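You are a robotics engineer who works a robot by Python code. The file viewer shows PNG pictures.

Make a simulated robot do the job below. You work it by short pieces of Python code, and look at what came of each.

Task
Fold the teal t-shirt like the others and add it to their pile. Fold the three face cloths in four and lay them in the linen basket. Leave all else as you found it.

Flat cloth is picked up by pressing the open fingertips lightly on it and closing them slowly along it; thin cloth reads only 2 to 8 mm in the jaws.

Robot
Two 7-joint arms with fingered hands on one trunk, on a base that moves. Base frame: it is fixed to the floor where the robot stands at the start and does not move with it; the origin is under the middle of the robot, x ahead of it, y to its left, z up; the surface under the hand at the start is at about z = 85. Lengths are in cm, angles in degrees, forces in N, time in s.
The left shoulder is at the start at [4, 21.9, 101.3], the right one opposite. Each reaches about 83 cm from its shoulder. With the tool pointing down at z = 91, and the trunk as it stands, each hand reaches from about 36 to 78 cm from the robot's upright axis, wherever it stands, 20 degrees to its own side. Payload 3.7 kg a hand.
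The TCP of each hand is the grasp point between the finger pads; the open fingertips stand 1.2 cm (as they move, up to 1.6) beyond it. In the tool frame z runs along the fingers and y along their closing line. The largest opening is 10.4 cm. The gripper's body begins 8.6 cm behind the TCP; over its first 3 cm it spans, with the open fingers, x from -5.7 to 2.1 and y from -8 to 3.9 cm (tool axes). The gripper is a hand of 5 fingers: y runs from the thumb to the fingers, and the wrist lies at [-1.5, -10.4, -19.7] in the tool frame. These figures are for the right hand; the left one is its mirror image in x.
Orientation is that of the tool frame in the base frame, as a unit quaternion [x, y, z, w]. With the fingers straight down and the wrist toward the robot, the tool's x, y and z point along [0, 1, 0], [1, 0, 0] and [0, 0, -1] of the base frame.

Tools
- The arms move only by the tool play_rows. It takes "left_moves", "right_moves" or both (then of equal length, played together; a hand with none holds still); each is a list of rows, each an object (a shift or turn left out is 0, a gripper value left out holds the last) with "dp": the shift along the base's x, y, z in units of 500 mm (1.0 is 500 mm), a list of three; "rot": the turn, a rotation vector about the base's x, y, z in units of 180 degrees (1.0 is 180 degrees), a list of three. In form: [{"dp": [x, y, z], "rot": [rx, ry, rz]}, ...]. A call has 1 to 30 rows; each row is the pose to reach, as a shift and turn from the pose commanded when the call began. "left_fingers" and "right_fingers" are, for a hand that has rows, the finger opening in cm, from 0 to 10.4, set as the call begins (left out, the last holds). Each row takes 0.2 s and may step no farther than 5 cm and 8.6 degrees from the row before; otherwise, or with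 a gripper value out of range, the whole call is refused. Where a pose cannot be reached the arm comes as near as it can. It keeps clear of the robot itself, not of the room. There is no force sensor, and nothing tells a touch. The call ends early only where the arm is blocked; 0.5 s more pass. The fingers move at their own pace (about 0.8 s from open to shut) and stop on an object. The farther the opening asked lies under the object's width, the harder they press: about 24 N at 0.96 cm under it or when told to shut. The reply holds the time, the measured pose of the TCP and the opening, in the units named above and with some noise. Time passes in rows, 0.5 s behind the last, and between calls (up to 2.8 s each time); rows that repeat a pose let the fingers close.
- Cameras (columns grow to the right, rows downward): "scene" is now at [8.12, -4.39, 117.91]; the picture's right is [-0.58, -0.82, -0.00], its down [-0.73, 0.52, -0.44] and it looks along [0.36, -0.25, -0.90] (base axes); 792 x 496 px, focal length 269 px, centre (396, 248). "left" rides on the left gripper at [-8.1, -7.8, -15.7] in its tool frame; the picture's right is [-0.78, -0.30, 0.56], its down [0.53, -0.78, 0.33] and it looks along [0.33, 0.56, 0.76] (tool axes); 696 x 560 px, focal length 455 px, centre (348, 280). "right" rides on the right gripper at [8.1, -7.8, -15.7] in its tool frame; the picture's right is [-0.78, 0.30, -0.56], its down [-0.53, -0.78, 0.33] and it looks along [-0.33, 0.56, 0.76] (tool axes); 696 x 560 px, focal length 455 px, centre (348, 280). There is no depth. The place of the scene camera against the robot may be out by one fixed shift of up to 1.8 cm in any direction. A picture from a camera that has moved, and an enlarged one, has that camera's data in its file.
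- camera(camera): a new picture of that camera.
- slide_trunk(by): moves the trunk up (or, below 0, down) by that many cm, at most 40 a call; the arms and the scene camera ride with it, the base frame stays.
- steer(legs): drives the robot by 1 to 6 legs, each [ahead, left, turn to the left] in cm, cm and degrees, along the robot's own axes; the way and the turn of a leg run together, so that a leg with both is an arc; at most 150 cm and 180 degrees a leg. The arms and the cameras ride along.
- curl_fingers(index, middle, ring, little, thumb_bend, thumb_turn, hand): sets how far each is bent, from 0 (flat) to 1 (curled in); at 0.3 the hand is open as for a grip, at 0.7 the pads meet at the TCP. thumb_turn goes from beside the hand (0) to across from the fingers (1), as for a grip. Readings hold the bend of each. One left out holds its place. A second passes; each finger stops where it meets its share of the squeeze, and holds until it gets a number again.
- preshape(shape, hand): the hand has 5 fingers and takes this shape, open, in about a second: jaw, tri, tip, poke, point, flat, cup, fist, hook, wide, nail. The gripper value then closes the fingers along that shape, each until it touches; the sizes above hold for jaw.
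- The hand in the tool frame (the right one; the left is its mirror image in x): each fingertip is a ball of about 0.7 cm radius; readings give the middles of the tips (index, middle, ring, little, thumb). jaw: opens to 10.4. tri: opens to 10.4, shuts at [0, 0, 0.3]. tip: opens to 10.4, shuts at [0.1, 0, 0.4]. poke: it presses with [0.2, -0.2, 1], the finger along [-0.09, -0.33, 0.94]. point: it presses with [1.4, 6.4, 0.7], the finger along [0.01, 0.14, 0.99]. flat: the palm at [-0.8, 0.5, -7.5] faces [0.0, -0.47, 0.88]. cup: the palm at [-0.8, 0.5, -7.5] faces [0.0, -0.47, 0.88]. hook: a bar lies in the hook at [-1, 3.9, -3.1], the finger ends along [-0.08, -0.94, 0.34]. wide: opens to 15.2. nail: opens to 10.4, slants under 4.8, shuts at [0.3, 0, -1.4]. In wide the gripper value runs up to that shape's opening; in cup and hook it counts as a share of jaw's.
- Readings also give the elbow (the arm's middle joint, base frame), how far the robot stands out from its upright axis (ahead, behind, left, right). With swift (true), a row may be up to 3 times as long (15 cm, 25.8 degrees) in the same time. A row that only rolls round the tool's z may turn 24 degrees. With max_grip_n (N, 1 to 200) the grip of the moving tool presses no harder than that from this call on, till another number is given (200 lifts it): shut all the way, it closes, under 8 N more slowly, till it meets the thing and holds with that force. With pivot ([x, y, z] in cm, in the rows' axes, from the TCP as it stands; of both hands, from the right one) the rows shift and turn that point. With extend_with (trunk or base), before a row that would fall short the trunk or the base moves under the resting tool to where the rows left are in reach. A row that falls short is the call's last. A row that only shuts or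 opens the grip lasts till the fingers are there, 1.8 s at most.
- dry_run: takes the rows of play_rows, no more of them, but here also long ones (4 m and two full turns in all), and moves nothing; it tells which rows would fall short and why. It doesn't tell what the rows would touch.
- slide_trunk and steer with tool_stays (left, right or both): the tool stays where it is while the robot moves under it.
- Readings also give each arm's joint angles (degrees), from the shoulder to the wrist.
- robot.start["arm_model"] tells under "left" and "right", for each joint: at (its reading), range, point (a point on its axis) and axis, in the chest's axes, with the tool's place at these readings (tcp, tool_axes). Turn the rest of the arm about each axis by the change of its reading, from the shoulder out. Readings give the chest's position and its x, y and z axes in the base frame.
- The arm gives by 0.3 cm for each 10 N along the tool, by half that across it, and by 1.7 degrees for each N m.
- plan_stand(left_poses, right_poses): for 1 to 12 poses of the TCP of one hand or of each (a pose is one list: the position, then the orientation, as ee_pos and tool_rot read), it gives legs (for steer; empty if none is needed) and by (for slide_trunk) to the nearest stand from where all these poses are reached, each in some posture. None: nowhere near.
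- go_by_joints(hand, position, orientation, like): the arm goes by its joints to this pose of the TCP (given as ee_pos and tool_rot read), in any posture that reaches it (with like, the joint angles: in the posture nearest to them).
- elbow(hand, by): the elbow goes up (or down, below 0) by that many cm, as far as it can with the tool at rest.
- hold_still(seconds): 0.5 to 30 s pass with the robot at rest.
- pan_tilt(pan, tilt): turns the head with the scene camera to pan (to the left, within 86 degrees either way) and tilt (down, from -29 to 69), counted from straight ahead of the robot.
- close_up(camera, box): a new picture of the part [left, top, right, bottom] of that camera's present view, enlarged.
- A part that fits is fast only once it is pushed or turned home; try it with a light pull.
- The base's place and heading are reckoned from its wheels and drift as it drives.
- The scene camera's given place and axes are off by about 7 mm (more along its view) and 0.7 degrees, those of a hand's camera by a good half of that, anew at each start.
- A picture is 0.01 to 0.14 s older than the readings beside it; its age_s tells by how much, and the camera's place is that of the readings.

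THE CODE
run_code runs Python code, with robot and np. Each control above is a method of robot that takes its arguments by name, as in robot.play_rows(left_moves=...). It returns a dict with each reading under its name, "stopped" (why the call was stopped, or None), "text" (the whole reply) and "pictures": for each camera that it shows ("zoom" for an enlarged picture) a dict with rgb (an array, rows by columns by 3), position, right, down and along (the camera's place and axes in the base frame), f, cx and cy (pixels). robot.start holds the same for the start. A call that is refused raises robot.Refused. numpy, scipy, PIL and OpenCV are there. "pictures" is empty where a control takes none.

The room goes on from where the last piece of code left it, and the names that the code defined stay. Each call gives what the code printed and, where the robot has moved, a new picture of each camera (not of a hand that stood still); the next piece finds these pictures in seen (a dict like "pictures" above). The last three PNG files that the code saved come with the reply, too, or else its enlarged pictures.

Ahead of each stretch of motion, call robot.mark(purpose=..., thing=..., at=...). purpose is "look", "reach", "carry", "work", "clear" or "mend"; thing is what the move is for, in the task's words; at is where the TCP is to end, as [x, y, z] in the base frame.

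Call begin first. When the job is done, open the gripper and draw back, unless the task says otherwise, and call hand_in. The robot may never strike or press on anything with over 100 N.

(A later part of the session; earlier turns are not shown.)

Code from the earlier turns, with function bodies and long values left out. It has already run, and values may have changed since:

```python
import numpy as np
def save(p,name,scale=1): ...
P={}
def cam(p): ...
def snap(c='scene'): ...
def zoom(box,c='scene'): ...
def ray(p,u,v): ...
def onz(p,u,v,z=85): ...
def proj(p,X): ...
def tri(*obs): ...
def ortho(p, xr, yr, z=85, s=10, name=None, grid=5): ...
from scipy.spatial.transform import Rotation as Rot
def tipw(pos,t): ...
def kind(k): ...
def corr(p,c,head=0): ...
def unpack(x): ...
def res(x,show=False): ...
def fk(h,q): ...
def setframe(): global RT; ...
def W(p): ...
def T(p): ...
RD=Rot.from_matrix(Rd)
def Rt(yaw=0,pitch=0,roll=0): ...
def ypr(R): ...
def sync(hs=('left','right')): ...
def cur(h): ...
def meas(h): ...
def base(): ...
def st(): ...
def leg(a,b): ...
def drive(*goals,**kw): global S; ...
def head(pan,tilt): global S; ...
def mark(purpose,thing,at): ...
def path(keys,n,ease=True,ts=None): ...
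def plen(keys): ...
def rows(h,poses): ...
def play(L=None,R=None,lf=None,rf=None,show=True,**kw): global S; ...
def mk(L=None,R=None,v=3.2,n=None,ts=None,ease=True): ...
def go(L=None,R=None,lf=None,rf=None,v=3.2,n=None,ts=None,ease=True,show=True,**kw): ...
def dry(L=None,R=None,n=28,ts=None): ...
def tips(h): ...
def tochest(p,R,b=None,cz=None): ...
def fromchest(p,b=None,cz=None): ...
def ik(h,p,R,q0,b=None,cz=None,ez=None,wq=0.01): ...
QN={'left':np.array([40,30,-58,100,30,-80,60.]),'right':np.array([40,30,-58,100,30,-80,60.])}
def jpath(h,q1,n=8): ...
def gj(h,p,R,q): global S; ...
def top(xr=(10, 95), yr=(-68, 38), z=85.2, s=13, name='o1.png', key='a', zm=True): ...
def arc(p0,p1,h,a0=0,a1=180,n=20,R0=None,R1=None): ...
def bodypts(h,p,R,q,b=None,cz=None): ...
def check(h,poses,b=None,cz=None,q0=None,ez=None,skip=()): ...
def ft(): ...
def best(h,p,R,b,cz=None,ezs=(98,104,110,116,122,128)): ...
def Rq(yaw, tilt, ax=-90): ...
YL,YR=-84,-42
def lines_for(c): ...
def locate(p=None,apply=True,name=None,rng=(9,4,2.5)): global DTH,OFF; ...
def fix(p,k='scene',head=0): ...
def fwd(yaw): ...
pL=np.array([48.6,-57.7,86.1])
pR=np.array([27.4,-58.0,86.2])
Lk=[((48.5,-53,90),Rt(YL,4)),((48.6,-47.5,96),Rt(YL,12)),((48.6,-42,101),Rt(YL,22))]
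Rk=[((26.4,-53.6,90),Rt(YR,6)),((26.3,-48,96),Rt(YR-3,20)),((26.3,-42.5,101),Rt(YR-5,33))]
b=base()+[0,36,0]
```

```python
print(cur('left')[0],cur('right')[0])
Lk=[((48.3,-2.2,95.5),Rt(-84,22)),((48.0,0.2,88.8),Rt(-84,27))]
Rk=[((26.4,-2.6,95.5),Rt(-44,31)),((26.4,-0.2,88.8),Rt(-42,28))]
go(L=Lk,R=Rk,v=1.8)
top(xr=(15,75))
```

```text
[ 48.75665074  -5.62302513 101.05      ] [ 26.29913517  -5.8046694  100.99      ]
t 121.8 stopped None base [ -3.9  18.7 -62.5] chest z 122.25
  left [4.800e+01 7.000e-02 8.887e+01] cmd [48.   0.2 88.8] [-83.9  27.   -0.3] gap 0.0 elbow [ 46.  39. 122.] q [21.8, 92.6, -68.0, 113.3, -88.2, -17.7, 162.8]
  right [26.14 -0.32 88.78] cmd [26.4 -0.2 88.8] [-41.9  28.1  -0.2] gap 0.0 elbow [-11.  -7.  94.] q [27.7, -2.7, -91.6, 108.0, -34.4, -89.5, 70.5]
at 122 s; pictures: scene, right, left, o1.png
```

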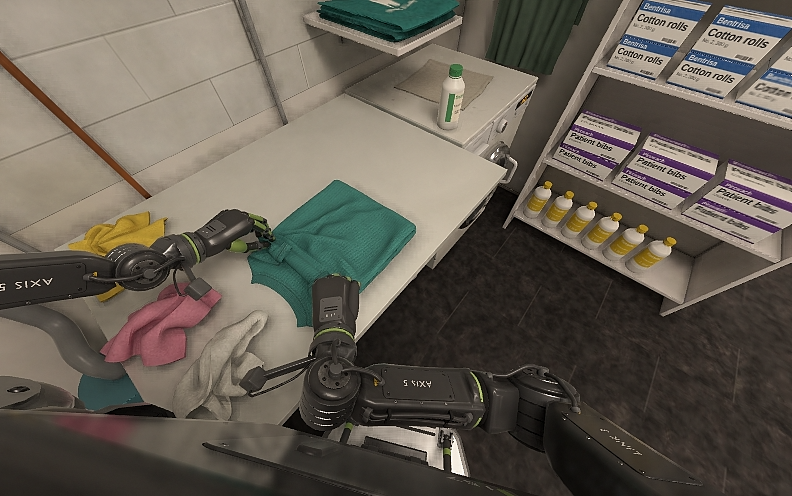

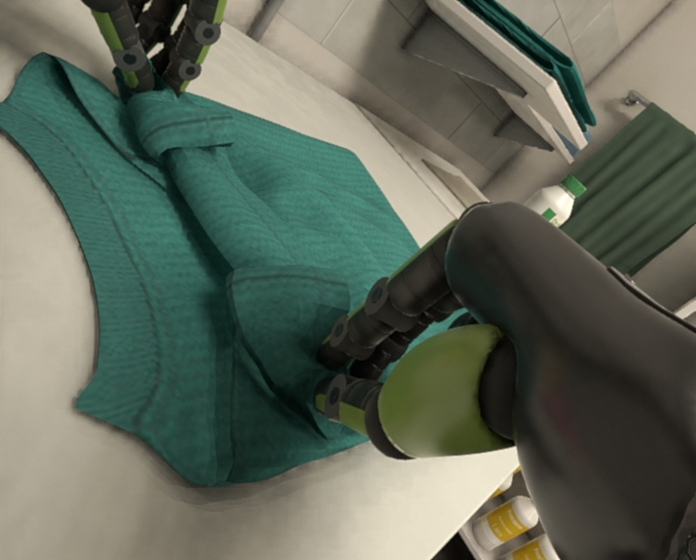

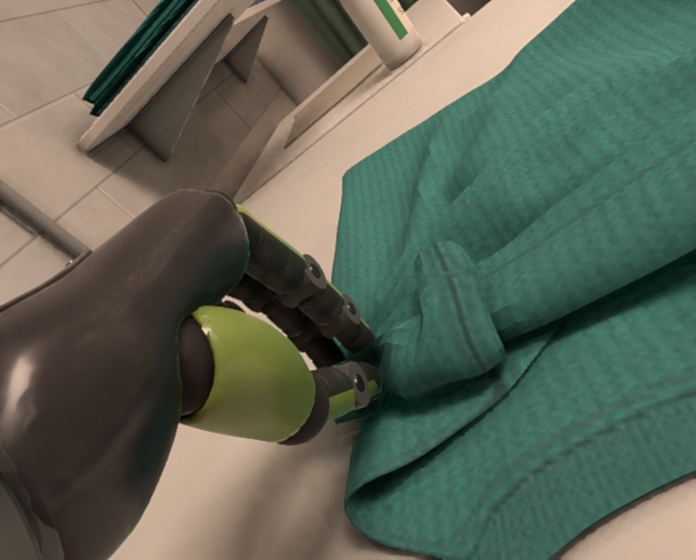

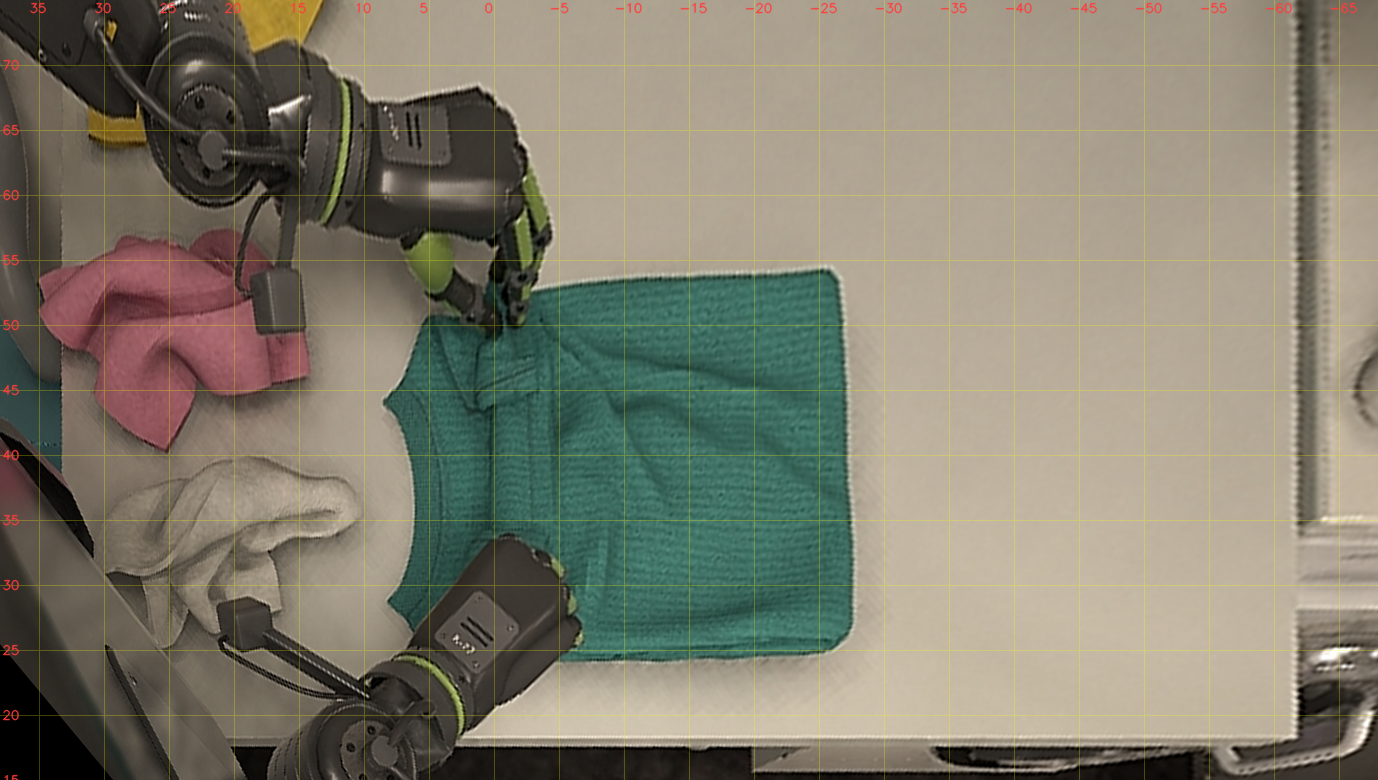

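```python
np.set_printoptions(suppress=True)
mark('clear','teal t-shirt',[29,6,93])
go(L=[(48,0.3,88.8)],R=[(26.4,-0.1,88.8)],n=2,lf=3.6,rf=3.6,show=False)
Lk=[((47,1.2,88.3),Rt(-84,14)),((46,6.5,88.0),Rt(-84,5)),((46.5,8,92.5),Rt(-84,3))]
Rk=[((27,1.0,88.3),Rt(-44,17)),((28,6.0,88.0),Rt(-44,10)),((28,7,92.5),Rt(-42,10))]
dry(L=Lk,R=Rk,n=10)
save(zoom([220,160,430,340]),'z1.png',1.6)
```

```text
right hand would fall short: row 8, 9, 10 (row 8: the arm would meet the robot's body; short by 1.3 cm and 1.0 degrees; no clear posture reaches the last pose from here; it does with the base -7.1 cm ahead and 7.1 to the left; it does with the tool turned by [15.0, 3.0, 2.0] degrees about the base axes; with extend_with the robot looks for a place from which the rows are in reach)
left fingertips at the last pose, as now bent (base frame): [[45.4, 12.1, 92.1], [47.0, 12.5, 92.2], [48.6, 12.9, 92.5], [50.2, 13.1, 93.8], [44.7, 17.3, 92.0]]
right fingertips at the last pose, as now bent (base frame): [[29.6, 10.2, 92.5], [28.7, 8.8, 92.5], [27.7, 7.4, 92.9], [26.8, 6.2, 94.1], [25.1, 12.5, 91.7]]
at 123 s; pictures: scene, right, left, z1.png
```

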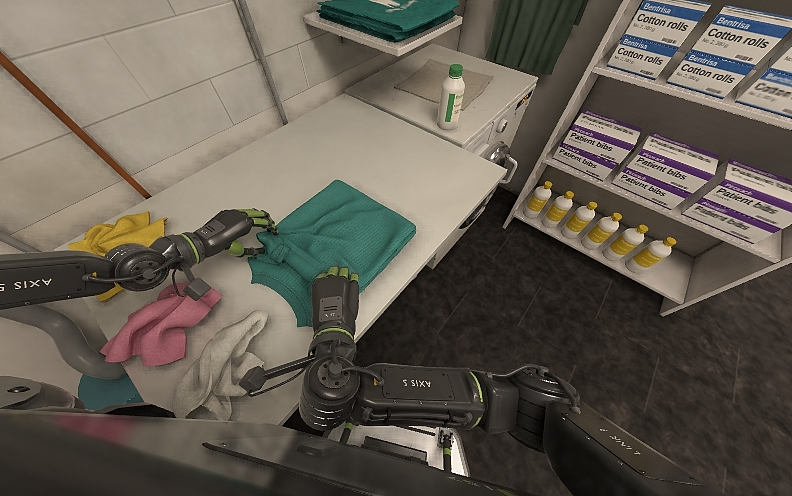

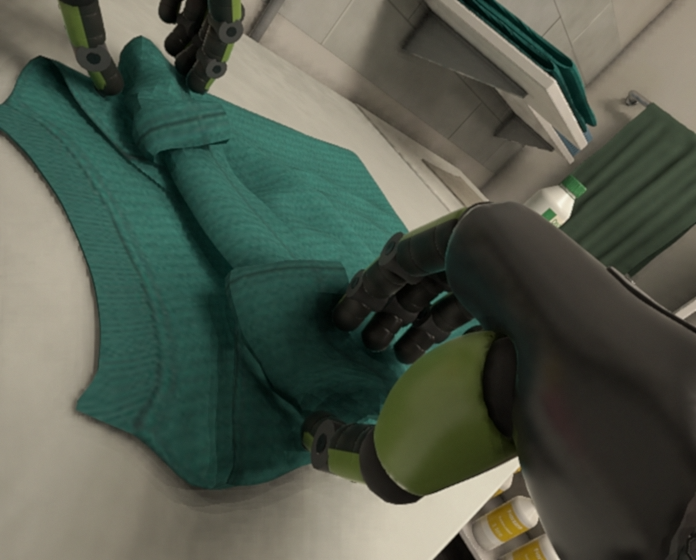

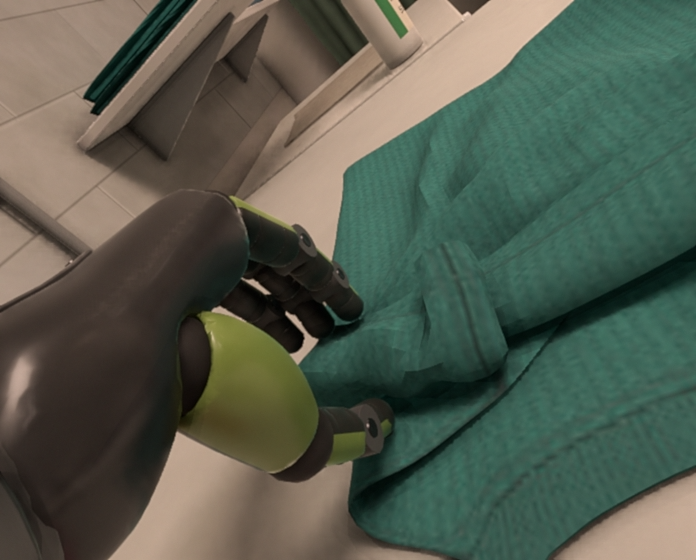

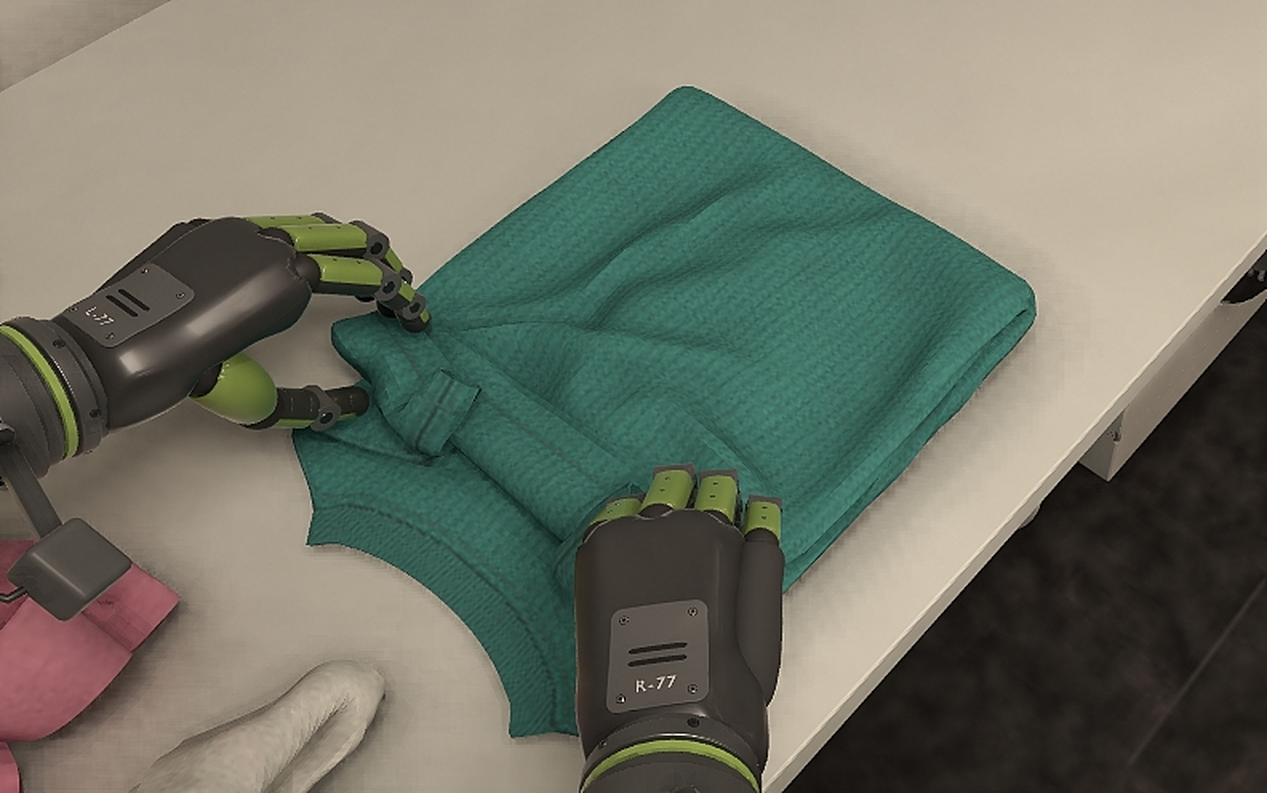

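```python
Lk=[((47,-1,88.2),Rt(-84,8)),((46.3,6.0,87.8),Rt(-84,0)),((47,6.5,92.5),Rt(-84,0))]
Rk=[((27,-1.2,88.1),Rt(-42,8)),((28.5,4.6,87.7),Rt(-40,-3)),((29,3.5,92.5),Rt(-40,0))]
dry(L=Lk,R=Rk,n=14)
go(L=Lk,R=Rk,n=14)
top(xr=(15,75))
```

```text
every row is in reach
left fingertips at the last pose, as now bent (base frame): [[46.1, 10.7, 92.0], [47.7, 11.1, 92.1], [49.3, 11.5, 92.4], [50.9, 11.6, 93.6], [45.4, 15.9, 92.1]]
right fingertips at the last pose, as now bent (base frame): [[31.1, 7.0, 92.1], [30.2, 5.5, 92.1], [29.3, 4.1, 92.5], [28.7, 2.7, 93.7], [26.5, 9.2, 92.2]]
t 127.8 stopped None base [ -3.9  18.7 -62.5] chest z 122.22
  left [47.05  6.36 92.46] cmd [47.   6.5 92.5] [-84.    0.3  -0.3] gap 3.54 elbow [ 45.  34. 136.] q [-12.3, 118.6, -33.8, 123.8, -9.4, -3.0, 105.7]
  right [29.03  3.37 92.57] cmd [29.   3.5 92.5] [-40.   -0.1   0.1] gap 3.67 elbow [ -0. -11. 105.] q [54.6, -16.9, -88.0, 99.7, 19.5, -102.5, 79.0]
at 128 s; pictures: scene, right, left, o1.png
```

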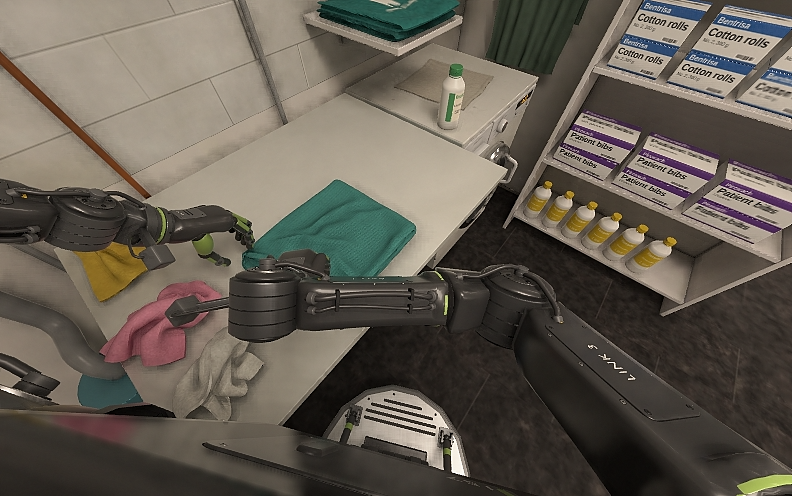

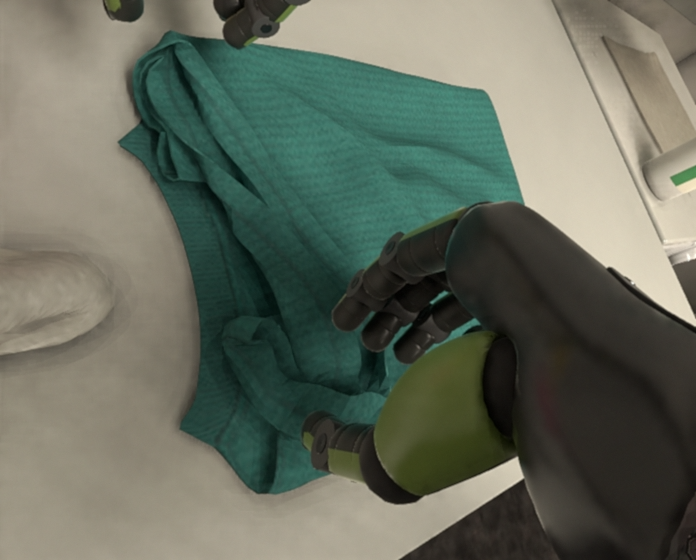

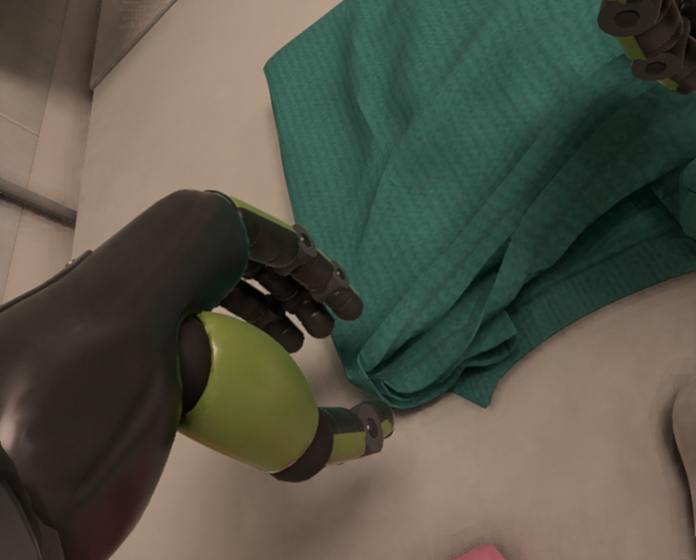

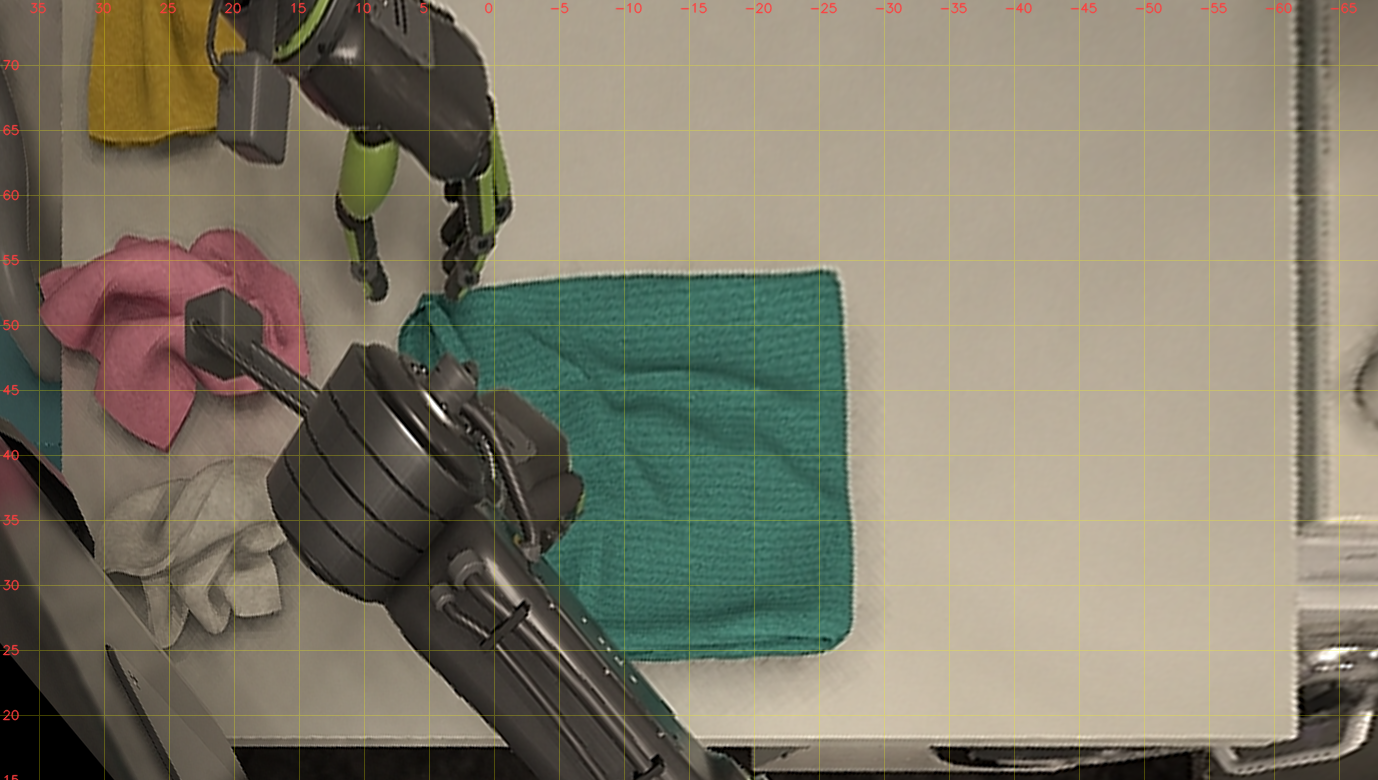

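```python
YL,YR=-102,-60
def pair(c,yaw,pitch,half=10.3,toeL=-12,toeR=30):
    Rz=Rot.from_euler('z',yaw,degrees=True);Rp=Rz*Rot.from_euler('y',-pitch,degrees=True)
    l=Rz.apply([0,half,0]);c=np.array(c,float)
    return (c+l,Rp*Rot.from_euler('z',toeL,degrees=True)*RD),(c-l,Rp*Rot.from_euler('z',toeR,degrees=True)*RD)
b0=base()
def rel(x,y,z,b=None):
    b=base() if b is None else b
    return Rot.from_euler('z',b[2],degrees=True).apply([x,y,0])+[b[0],b[1],z]
qL,e,el,m=ik('left',(48,-22,93),Rt(YL,-4),QN['left'],ez=108);print(qL,e,m);jpath('left',qL)
lift=[pair((38,-23.5,86.6),-90,-4),pair((37,-25,96),-86,8),pair((33,-28,108),-76,30),pair((28,-32,122),-66,55),pair(rel(60,0,136),b0[2],68),pair(rel(62,0,149),b0[2],75)]
qL=check('left',[k[0] for k in lift],q0=qL)
qR=check('right',[((29,-22,93),Rt(YR,0))]+[k[1] for k in lift])
b=np.array([6,-66,0])
lay=[pair((68,-68.7,149),0,75),pair((87,-68.7,147),0,80),pair((86,-68.7,142),0,80),pair((72,-68.7,129),0,70),pair((59,-68.7,117),0,55),pair((52,-68.7,116.5),0,55)]
check('left',[k[0] for k in lay],b,q0=qL);check('right',[k[1] for k in lay],b,q0=qR);
```

```text
[ 53.37789263  37.2634143  -38.12862361  70.17866136  66.59629898
 -72.78611968 -24.77951534] 0.0004787417550958265 42.21388031851251
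0.0 [47.  6. 93.] [-21.8   0.3  -0.1] wrist [ 47.  17. 112.] elbow [ 45.  34. 136.]
0.12 [54.  2. 94.] [-15.6  11.4   8.9] wrist [ 50.  16. 111.] elbow [ 46.  37. 131.]
0.25 [61.  1. 95.] [-8.8 17.5 15.3] wrist [ 52.  14. 110.] elbow [ 46.  39. 126.]
0.38 [65. -0. 94.] [-2.4 18.4 18.4] wrist [ 54.  12. 109.] elbow [ 46.  38. 120.]
0.5 [67. -2. 92.] [ 1.6 14.7 18.5] wrist [ 55.   9. 108.] elbow [ 47.  36. 115.]
0.62 [65. -5. 90.] [ 0.8  8.  16.3] wrist [ 56.   4. 108.] elbow [ 47.  32. 112.]
0.75 [ 62. -10.  89.] [-6.4  0.8 11.9] wrist [ 55.  -1. 109.] elbow [ 46.  27. 109.]
0.88 [ 56. -16.  90.] [-20.2  -3.9   5.8] wrist [ 54.  -7. 110.] elbow [ 45.  21. 108.]
1.0 [ 48. -22.  93.] [-39.5  -4.    0. ] wrist [ 51. -13. 113.] elbow [ 44.  14. 108.]
left [ 48.3 -23.5  86.6] [-102.    -3.9   -0.8] q [52, 32, -39, 59, 66, -66, -32] err 0.0 lim 49 el [42, 13, 106] (np.float64(9.2), 'thumbbase', 'table')
left [ 47.3 -24.3  96. ] [-98.1   7.8   1.7] q [49, 39, -33, 78, 65, -64, -19] err 0.0 lim 51 el [44, 16, 107] (np.float64(15.7), 'elbow', 'table')
left [ 43.  -25.5 108. ] [-89.8  29.3   6.8] q [41, 38, -22, 105, 43, -60, 4] err 0.0 lim 39 el [42, 18, 104] (np.float64(13.1), 'elbow', 'table')
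left [ 37.4 -27.8 122. ] [-86.3  53.2  16.5] q [44, 22, -20, 118, 9, -62, 16] err 0.0 lim 26 el [38, 11, 102] (np.float64(11.3), 'elbow', 'table')
left [ 33.  -29.8 136. ] [-92.   65.1  27.2] q [61, 11, -25, 113, -3, -67, 17] err 0.0 lim 31 el [35, 3, 109] (np.float64(17.7), 'elbow', 'table')
left [ 33.9 -31.5 149. ] [-101.9   70.9   37.8] q [79, 8, -23, 97, 1, -62, 14] err 0.0 lim 31 el [35, -1, 118] (np.float64(27.1), 'elbow', 'table')
right [ 29 -22  93] [-60.  -0.   0.] q [63, -1, -74, 82, 25, -89, 71] err 0.0 lim 22 el [-6, -19, 108] (np.float64(15.3), 'thumbbase', 'table')
right [ 27.7 -23.5  86.6] [-59.9  -3.5   2. ] q [58, 2, -75, 77, 25, -80, 69] err 0.0 lim 25 el [-8, -19, 106] (np.float64(9.2), 'thumbbase', 'table')
right [ 26.7 -25.7  96. ] [-55.8   6.9  -4. ] q [66, 5, -75, 89, 23, -88, 67] err 0.0 lim 27 el [-9, -21, 110] (np.float64(17.6), 'thumbbase', 'table')
right [ 23.  -30.5 108. ] [-42.3  25.7 -16.1] q [75, 18, -76, 107, 16, -87, 58] err 0.0 lim 28 el [-15, -25, 115] (np.float64(26.8), 'thumbbase', 'table')
right [ 18.6 -36.2 122. ] [-20.8  45.2 -35.5] q [82, 34, -72, 116, 8, -68, 49] err 0.0 lim 28 el [-23, -27, 119] (np.float64(34.4), 'cam', 'table')
right [ 14.7 -39.3 136. ] [ -5.4  53.4 -51.1] q [92, 42, -66, 112, 15, -53, 42] err 0.0 lim 32 el [-28, -26, 124] (np.float64(44.8), 'cam', 'table')
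right [ 15.7 -41.  149. ] [  3.4  56.8 -61.8] q [105, 36, -65, 95, 24, -47, 32] err 0.0 lim 49 el [-25, -26, 130] (np.float64(51.8), 'upper', 'table')
left [ 68.  -58.4 149. ] [-39.4  70.9  37.8] q [80, 5, -25, 96, -3, -62, 15] err 0.0 lim 28 el [42, -42, 118] (np.float64(12.8), 'elbow', 'shelf')
left [ 87.  -58.4 147. ] [-50.8  74.4  49.7] q [93, -8, -11, 32, -25, -10, 22] err 0.0 lim 15 el [41, -49, 126] (np.float64(8.0), 'fing', 'wall')
left [ 86.  -58.4 142. ] [-50.8  74.4  49.7] q [81, -6, -14, 47, -23, -14, 21] err 0.0 lim 17 el [41, -48, 119] (np.float64(9.0), 'fing', 'wall')
left [ 72.  -58.4 129. ] [-31.9  66.8  29.7] q [50, 2, -22, 102, -14, -46, 14] err 0.0 lim 25 el [36, -44, 103] (np.float64(7.0), 'fore', 'pile')
left [ 59.  -58.4 117. ] [-20.3  53.2  16.5] q [29, 4, -27, 130, -16, -69, 13] err 0.0 lim 14 el [27, -43, 95] (np.float64(4.4), 'elbow', 'table')
left [ 52.  -58.4 116.5] [-20.3  53.2  16.5] q [22, 4, -33, 144, -23, -77, 11] err 0.0 lim 0 el [24, -43, 94] (np.float64(2.6), 'elbow', 'table')
right [ 68. -79. 149.] [ 65.9  56.8 -61.8] q [105, 40, -65, 96, 27, -44, 31] err 0.0 lim 48 el [34, -107, 130] (np.float64(14.0), 'elbow', 'rack')
right [ 87. -79. 147.] [ 73.3  58.5 -70.6] q [105, 13, -74, 33, 23, -2, 26] err 0.0 lim 31 el [40, -93, 131] (np.float64(8.1), 'fing', 'wall')
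right [ 86. -79. 142.] [ 73.3  58.5 -70.6] q [93, 18, -57, 49, 9, -9, 24] err 0.0 lim 41 el [41, -96, 125] (np.float64(9.1), 'fing', 'wall')
right [ 72. -79. 129.] [ 59.4  54.5 -53.9] q [71, 39, -53, 103, 4, -39, 33] err 0.0 lim 41 el [35, -106, 115] (np.float64(8.0), 'cam', 'pile')
right [ 59. -79. 117.] [ 45.2  45.2 -35.5] q [57, 51, -54, 133, 6, -59, 41] err 0.0 lim 11 el [29, -112, 112] (np.float64(5.8), 'thumbbase', 'pile')
right [ 52.  -79.  116.5] [ 45.2  45.2 -35.5] q [37, 43, -34, 144, 7, -68, 25] err 1.5 lim 0 el [26, -109, 104] (np.float64(7.3), 'elbow', 'rack')
at 128 s; pictures: none, as the robot has not moved
```

```python
mark('reach','folded teal t-shirt',[29,-25,87])
Lk=[((47.5,-8,95),Rt(-92,0)),((47.8,-24,92.5),Rt(YL,-4))];Rk=[((29,-10,95),Rt(-48,2)),((29.3,-24.5,92.5),Rt(YR,-4))]
dry(L=Lk,R=Rk,n=10)
```

```text
every row is in reach
left fingertips at the last pose, as now bent (base frame): [[50.4, -19.2, 91.8], [52.1, -19.3, 91.9], [53.6, -19.6, 92.2], [55.2, -20.0, 93.4], [51.3, -14.1, 92.3]]
right fingertips at the last pose, as now bent (base frame): [[34.9, -21.5, 91.9], [33.5, -22.5, 91.9], [32.3, -23.7, 92.3], [31.3, -24.8, 93.5], [31.3, -17.8, 92.4]]
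at 128 s; pictures: scene
```

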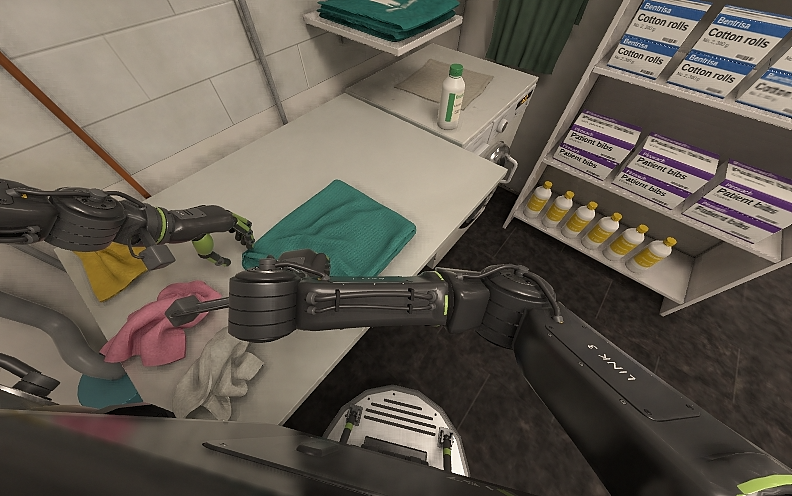

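```python
go(L=Lk,R=Rk,lf=5.5,rf=5.5,v=3)
for c in('left','right'):
    ortho(fix(snap(c),c),(18,60),(-38,0),z=86.3,s=20,name='o_%s.png'%c)
save(zoom([220,160,430,340]),'z1.png',1.6)
```

```text
t 133.4 stopped None base [ -3.9  18.7 -62.5] chest z 122.35
  left [ 47.81 -24.15  92.42] cmd [ 47.8 -24.   92.5] [-102.    -4.    -0.1] gap 5.48 elbow [ 43.  12. 108.] q [55.4, 33.3, -38.6, 65.2, 64.9, -72.1, -26.3]
  right [ 29.15 -24.66  92.45] cmd [ 29.3 -24.5  92.5] [-60.   -4.   -0.1] gap 5.44 elbow [ -6. -21. 113.] q [72.4, 1.3, -83.5, 76.3, 39.7, -81.2, 73.6]
at 133 s; pictures: scene, right, left, o_left.png, o_right.png, z1.png
```

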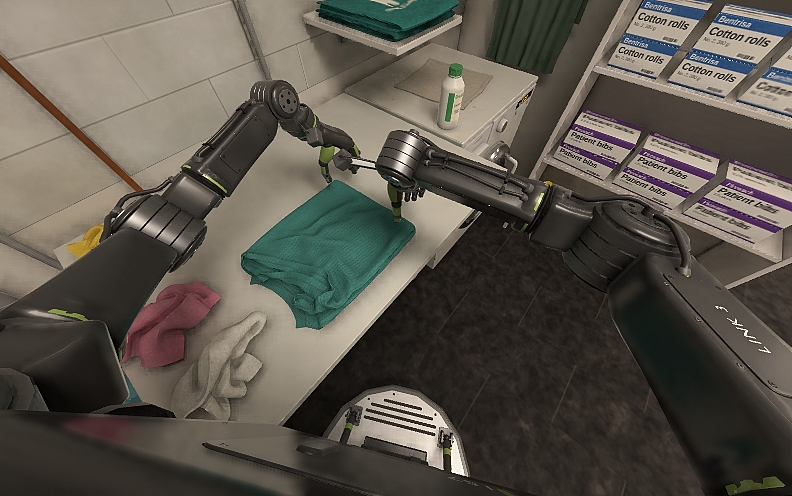

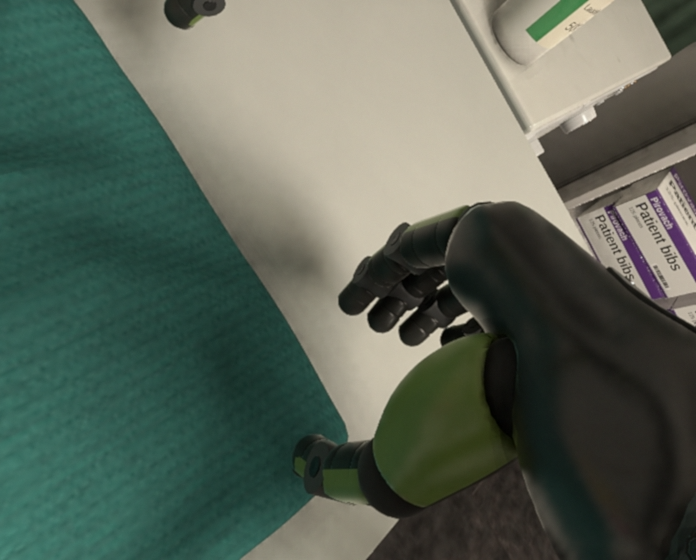

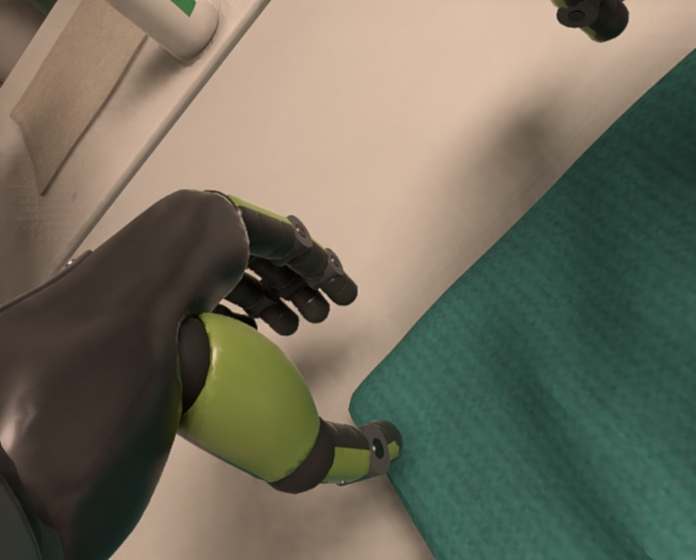

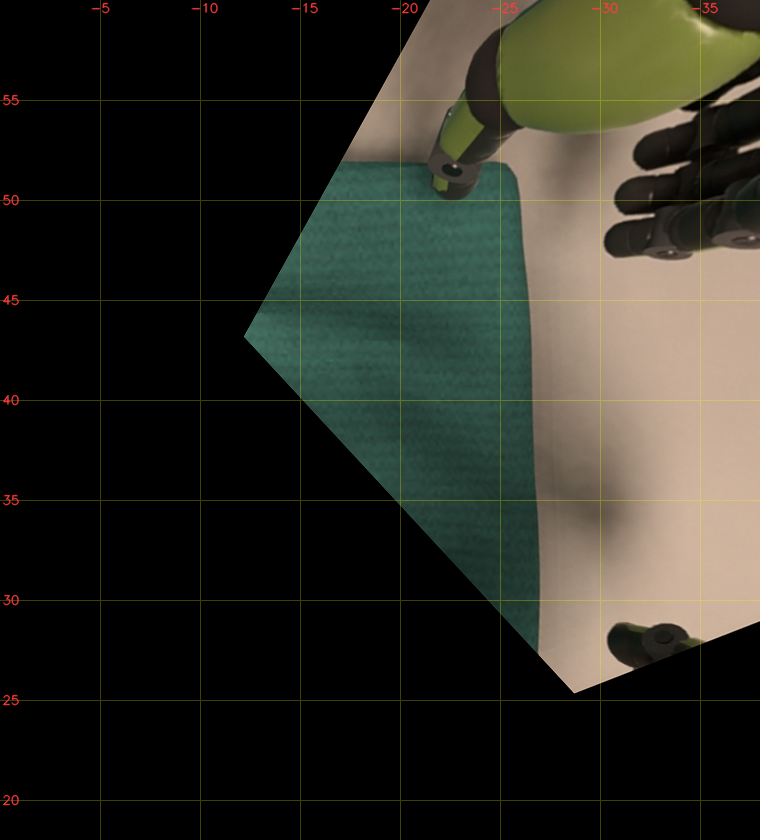

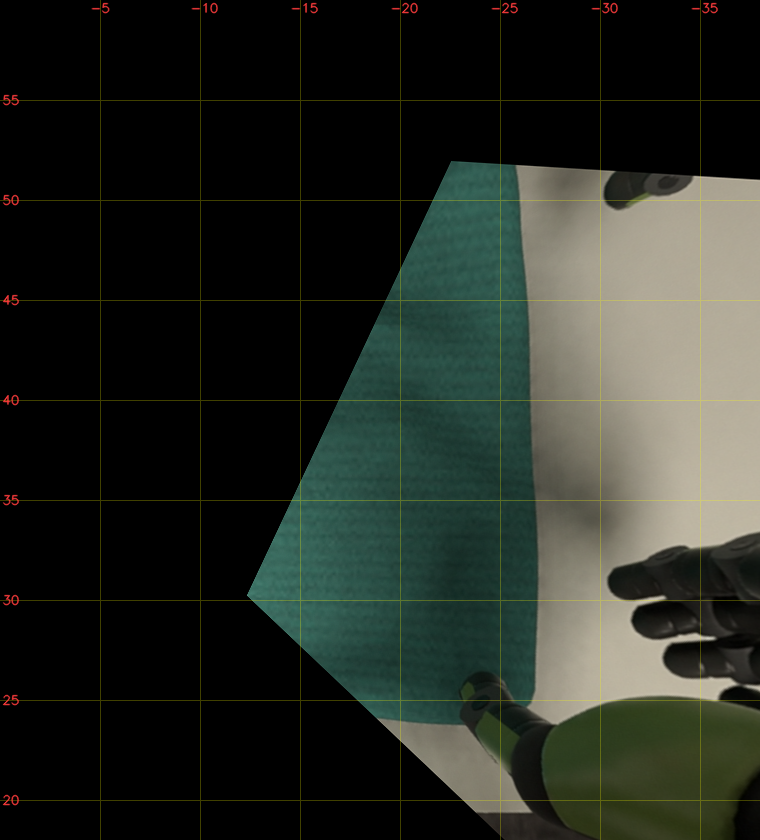

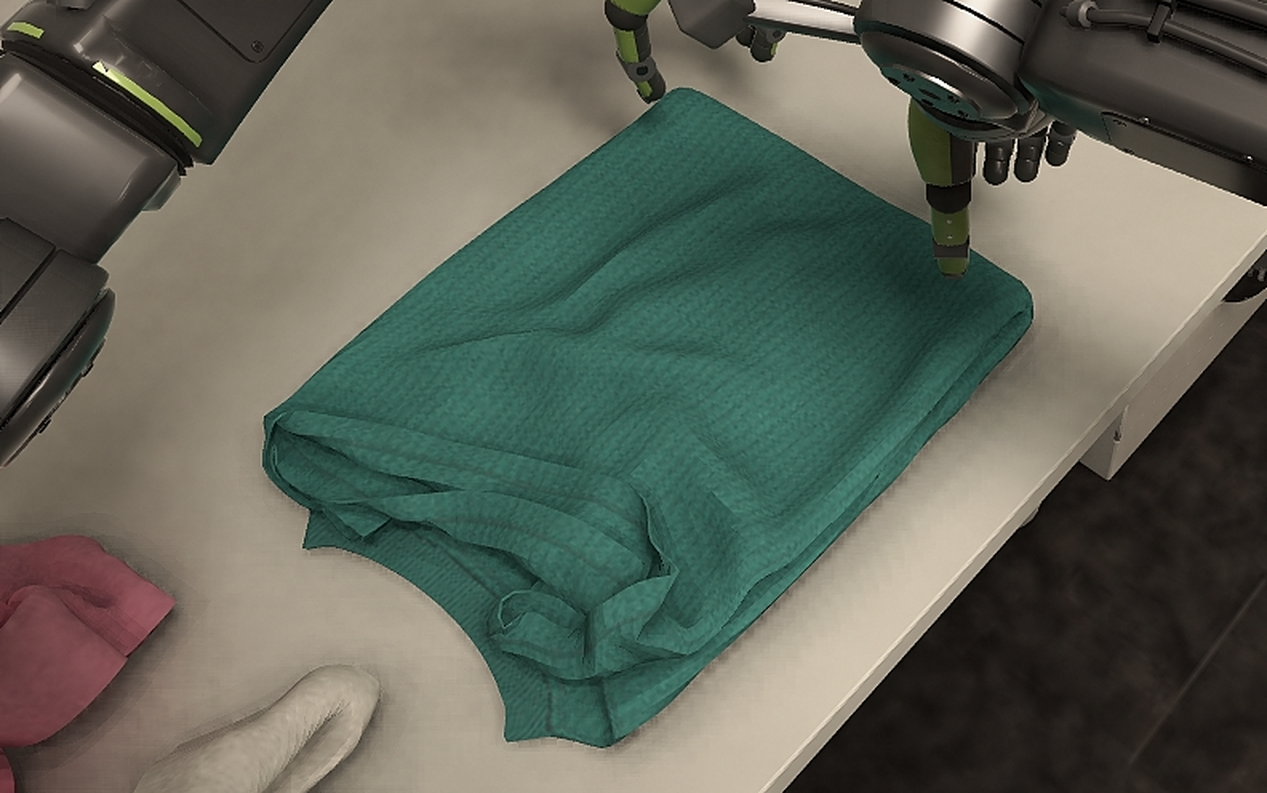

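```python
pL=np.array([47.7,-24.0,86.6]);pR=np.array([29.3,-24.9,86.65])
go(L=[(pL,Rt(YL,-8))],R=[(pR,Rt(YR,-8))],n=5);ft()
go(L=[(pL-1.3*fwd(YL)-[0,0,.25],Rt(YL,-8))],R=[(pR-1.3*fwd(YR)-[0,0,.25],Rt(YR,-8))],n=9,lf=0,rf=0,max_grip_n=7.8,ease=False)
ft()
```

```text
t 134.8 stopped None base [ -3.9  18.7 -62.5] chest z 122.38
  left [ 47.71 -24.01  86.7 ] cmd [ 47.7 -24.   86.6] [-102.2   -8.    -0.2] gap 5.47 elbow [ 41.  11. 107.] q [53.9, 29.5, -40.7, 57.4, 62.6, -68.8, -29.6]
  right [ 29.07 -25.03  86.58] cmd [ 29.3  -24.9   86.65] [-59.9  -8.2  -0.1] gap 5.45 elbow [ -5. -20. 111.] q [68.4, -1.1, -85.7, 66.4, 41.0, -74.4, 70.0]
   left 5.47 [[-0.61, 3.39, 0.39], [1.19, 3.41, 0.33], [0.01, -3.56, 0.3]] [[46.41, -27.11, 85.84], [48.17, -27.51, 85.89], [48.47, -20.52, 86.9]]
   right 5.45 [[0.59, 3.42, 0.4], [-1.15, 3.5, 0.41], [0.08, -3.56, 0.3]] [[31.25, -27.62, 85.7], [29.78, -28.56, 85.68], [27.35, -21.91, 86.79]]
t 137.0 stopped None base [ -3.9  18.7 -62.5] chest z 122.34
  left [ 47.79 -23.12  86.61] cmd [ 47.97 -22.73  86.35] [-102.2   -8.    -0.2] gap 0.51 elbow [ 42.  12. 107.] q [52.7, 31.0, -40.3, 59.4, 62.9, -69.1, -29.3]
  right [ 28.56 -23.99  86.7 ] cmd [ 28.65 -23.77  86.4 ] [-60.   -7.9  -0.1] gap 0.47 elbow [ -6. -20. 111.] q [67.7, -0.2, -85.8, 70.0, 40.0, -76.2, 72.2]
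   left 0.51 [[-0.66, 0.41, 0.43], [1.06, 0.32, 0.46], [-0.04, -2.58, 0.49]] [[47.07, -23.32, 86.13], [48.77, -23.59, 86.11], [48.31, -20.55, 86.49]]
   right 0.47 [[0.59, 0.88, 0.52], [-1.18, 0.36, 0.49], [-0.01, -2.01, 0.36]] [[29.47, -24.39, 86.06], [27.68, -24.83, 86.17], [27.53, -22.23, 86.62]]
at 137 s; pictures: scene, right, left
```

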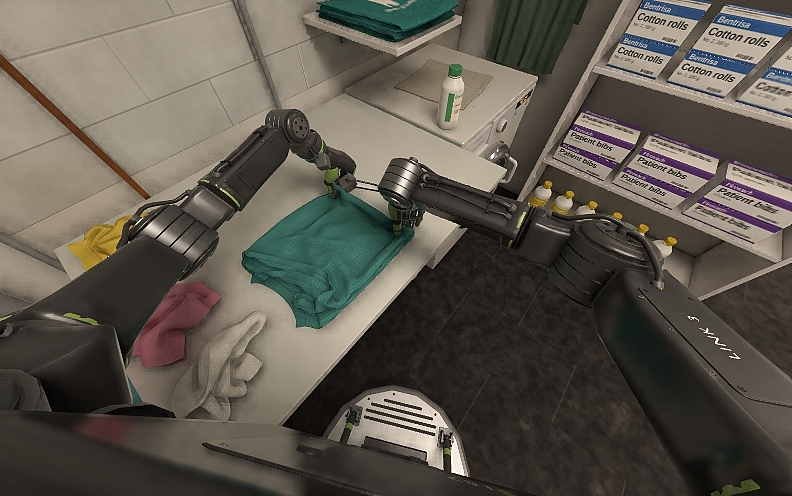

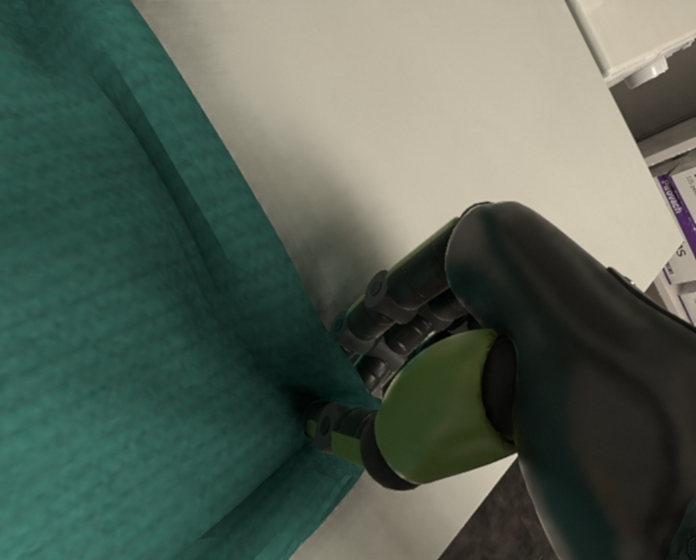

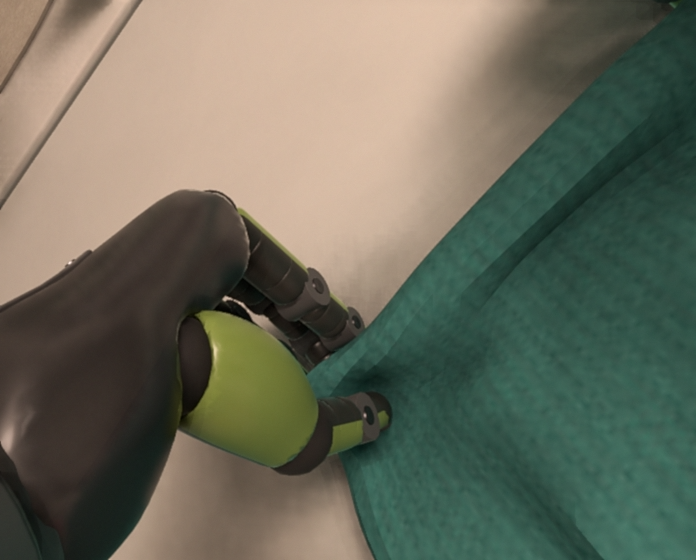

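```python
mark('carry','folded teal t-shirt',[58,-68.7,116.5])
go(L=[cur('left')[0]+[0,0,.3]],R=[cur('right')[0]+[0,0,.3]],n=2,max_grip_n=14,lf=0,rf=0,show=False)
HALF=9.9
k=pair((38.0,-23.5,97),-87,8,HALF)
go(L=[k[0]],R=[k[1]],v=1.5);ft()
```

```text
t 140.7 stopped None base [ -3.9  18.7 -62.5] chest z 122.27
  left [ 47.75 -23.24  97.05] cmd [ 47.89 -22.98  97.  ] [-99.2   7.8   1.7] gap 0.0 elbow [ 44.  17. 107.] q [48.6, 41.0, -32.5, 81.3, 66.8, -65.4, -19.6]
  right [ 28.01 -24.02  97.02] cmd [ 28.11 -24.02  97.  ] [-56.9   6.8  -4. ] gap 0.0 elbow [ -7. -23. 115.] q [76.6, 4.1, -86.7, 89.2, 32.7, -87.1, 78.3]
   left 0.0 [[-1.0, 0.14, 0.37], [1.08, 0.19, 0.58], [-0.12, -1.92, 0.3]] [[46.74, -23.27, 96.67], [48.79, -23.67, 96.53], [47.93, -21.38, 96.49]]
   right 0.0 [[0.81, 0.34, 0.42], [-1.01, 0.24, 0.5], [0.15, -1.58, 0.34]] [[28.88, -23.93, 96.59], [27.29, -24.84, 96.62], [27.28, -22.68, 96.49]]
at 141 s; pictures: scene, right, left
```

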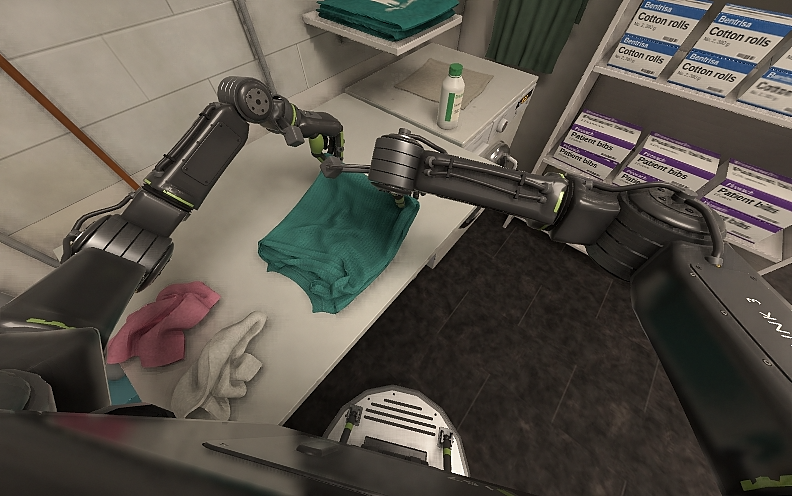

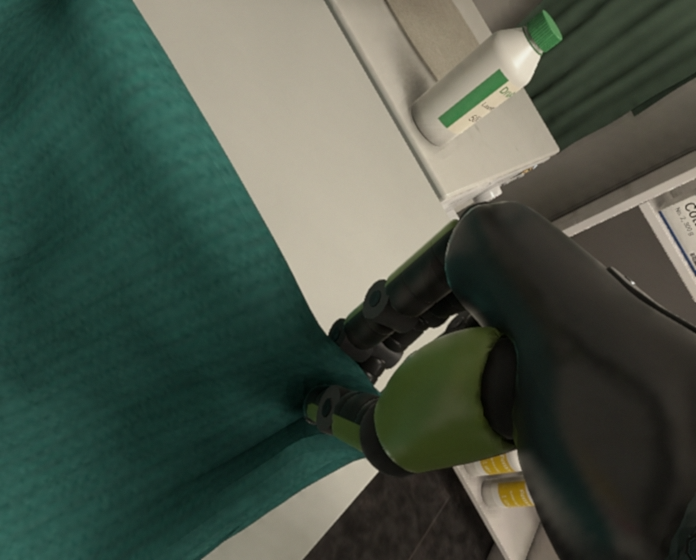

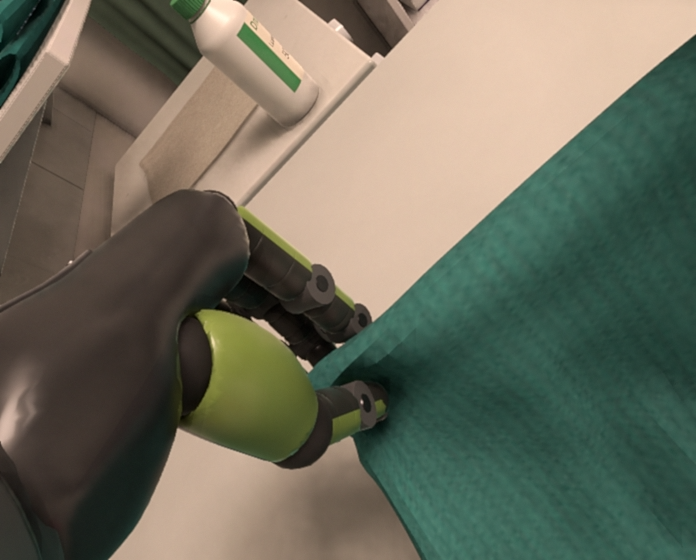

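```python
hd=base()[2]
ks=[pair((36,-25.5,108),-80,22,HALF),pair((31,-29,121),-70,42,HALF),pair(rel(60,1,135),hd,60,HALF),pair(rel(62,0,149),hd,70,HALF)]
dry(L=[k[0] for k in ks],R=[k[1] for k in ks])
go(L=[k[0] for k in ks],R=[k[1] for k in ks],v=2.2);ft()
head(0,18)
P['c']=snap();save(P['c'],'z1.png',1.5)
```

```text
every row is in reach
left fingertips at the last pose, as now bent (base frame): [[37.5, -27.3, 148.8], [39.3, -26.3, 149.1], [40.5, -25.0, 149.5], [41.0, -23.4, 150.3], [38.2, -25.9, 147.0]]
right fingertips at the last pose, as now bent (base frame): [[22.9, -37.7, 148.7], [21.8, -39.0, 149.5], [20.4, -39.8, 150.3], [18.9, -39.8, 151.6], [21.5, -38.2, 147.5]]
t 146.6 stopped None base [ -3.9  18.7 -62.5] chest z 122.28
  left [ 33.21 -32.02 149.05] cmd [ 33.58 -31.71 149.  ] [-95.   66.6  30.1] gap 0.0 elbow [ 38.   1. 122.] q [86.6, 13.9, -32.4, 94.9, 7.4, -66.6, 22.6]
  right [ 15.75 -41.14 148.9 ] cmd [ 16.02 -40.86 149.  ] [ -3.1  54.8 -53.8] gap 0.0 elbow [-26. -24. 134.] q [114.3, 36.8, -74.3, 93.5, 32.5, -46.6, 35.3]
   left 0.0 [[-1.0, 0.14, 0.37], [1.21, 0.2, 0.52], [-0.08, -1.83, 0.37]] [[32.46, -32.77, 148.85], [34.52, -32.07, 149.3], [33.36, -31.64, 147.23]]
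   right 0.0 [[0.82, 0.45, 0.45], [-1.01, 0.24, 0.5], [0.34, -1.53, 0.47]] [[16.77, -41.08, 148.73], [15.41, -42.13, 149.4], [15.31, -41.3, 147.33]]
at 148 s; pictures: scene, right, left, z1.png
```

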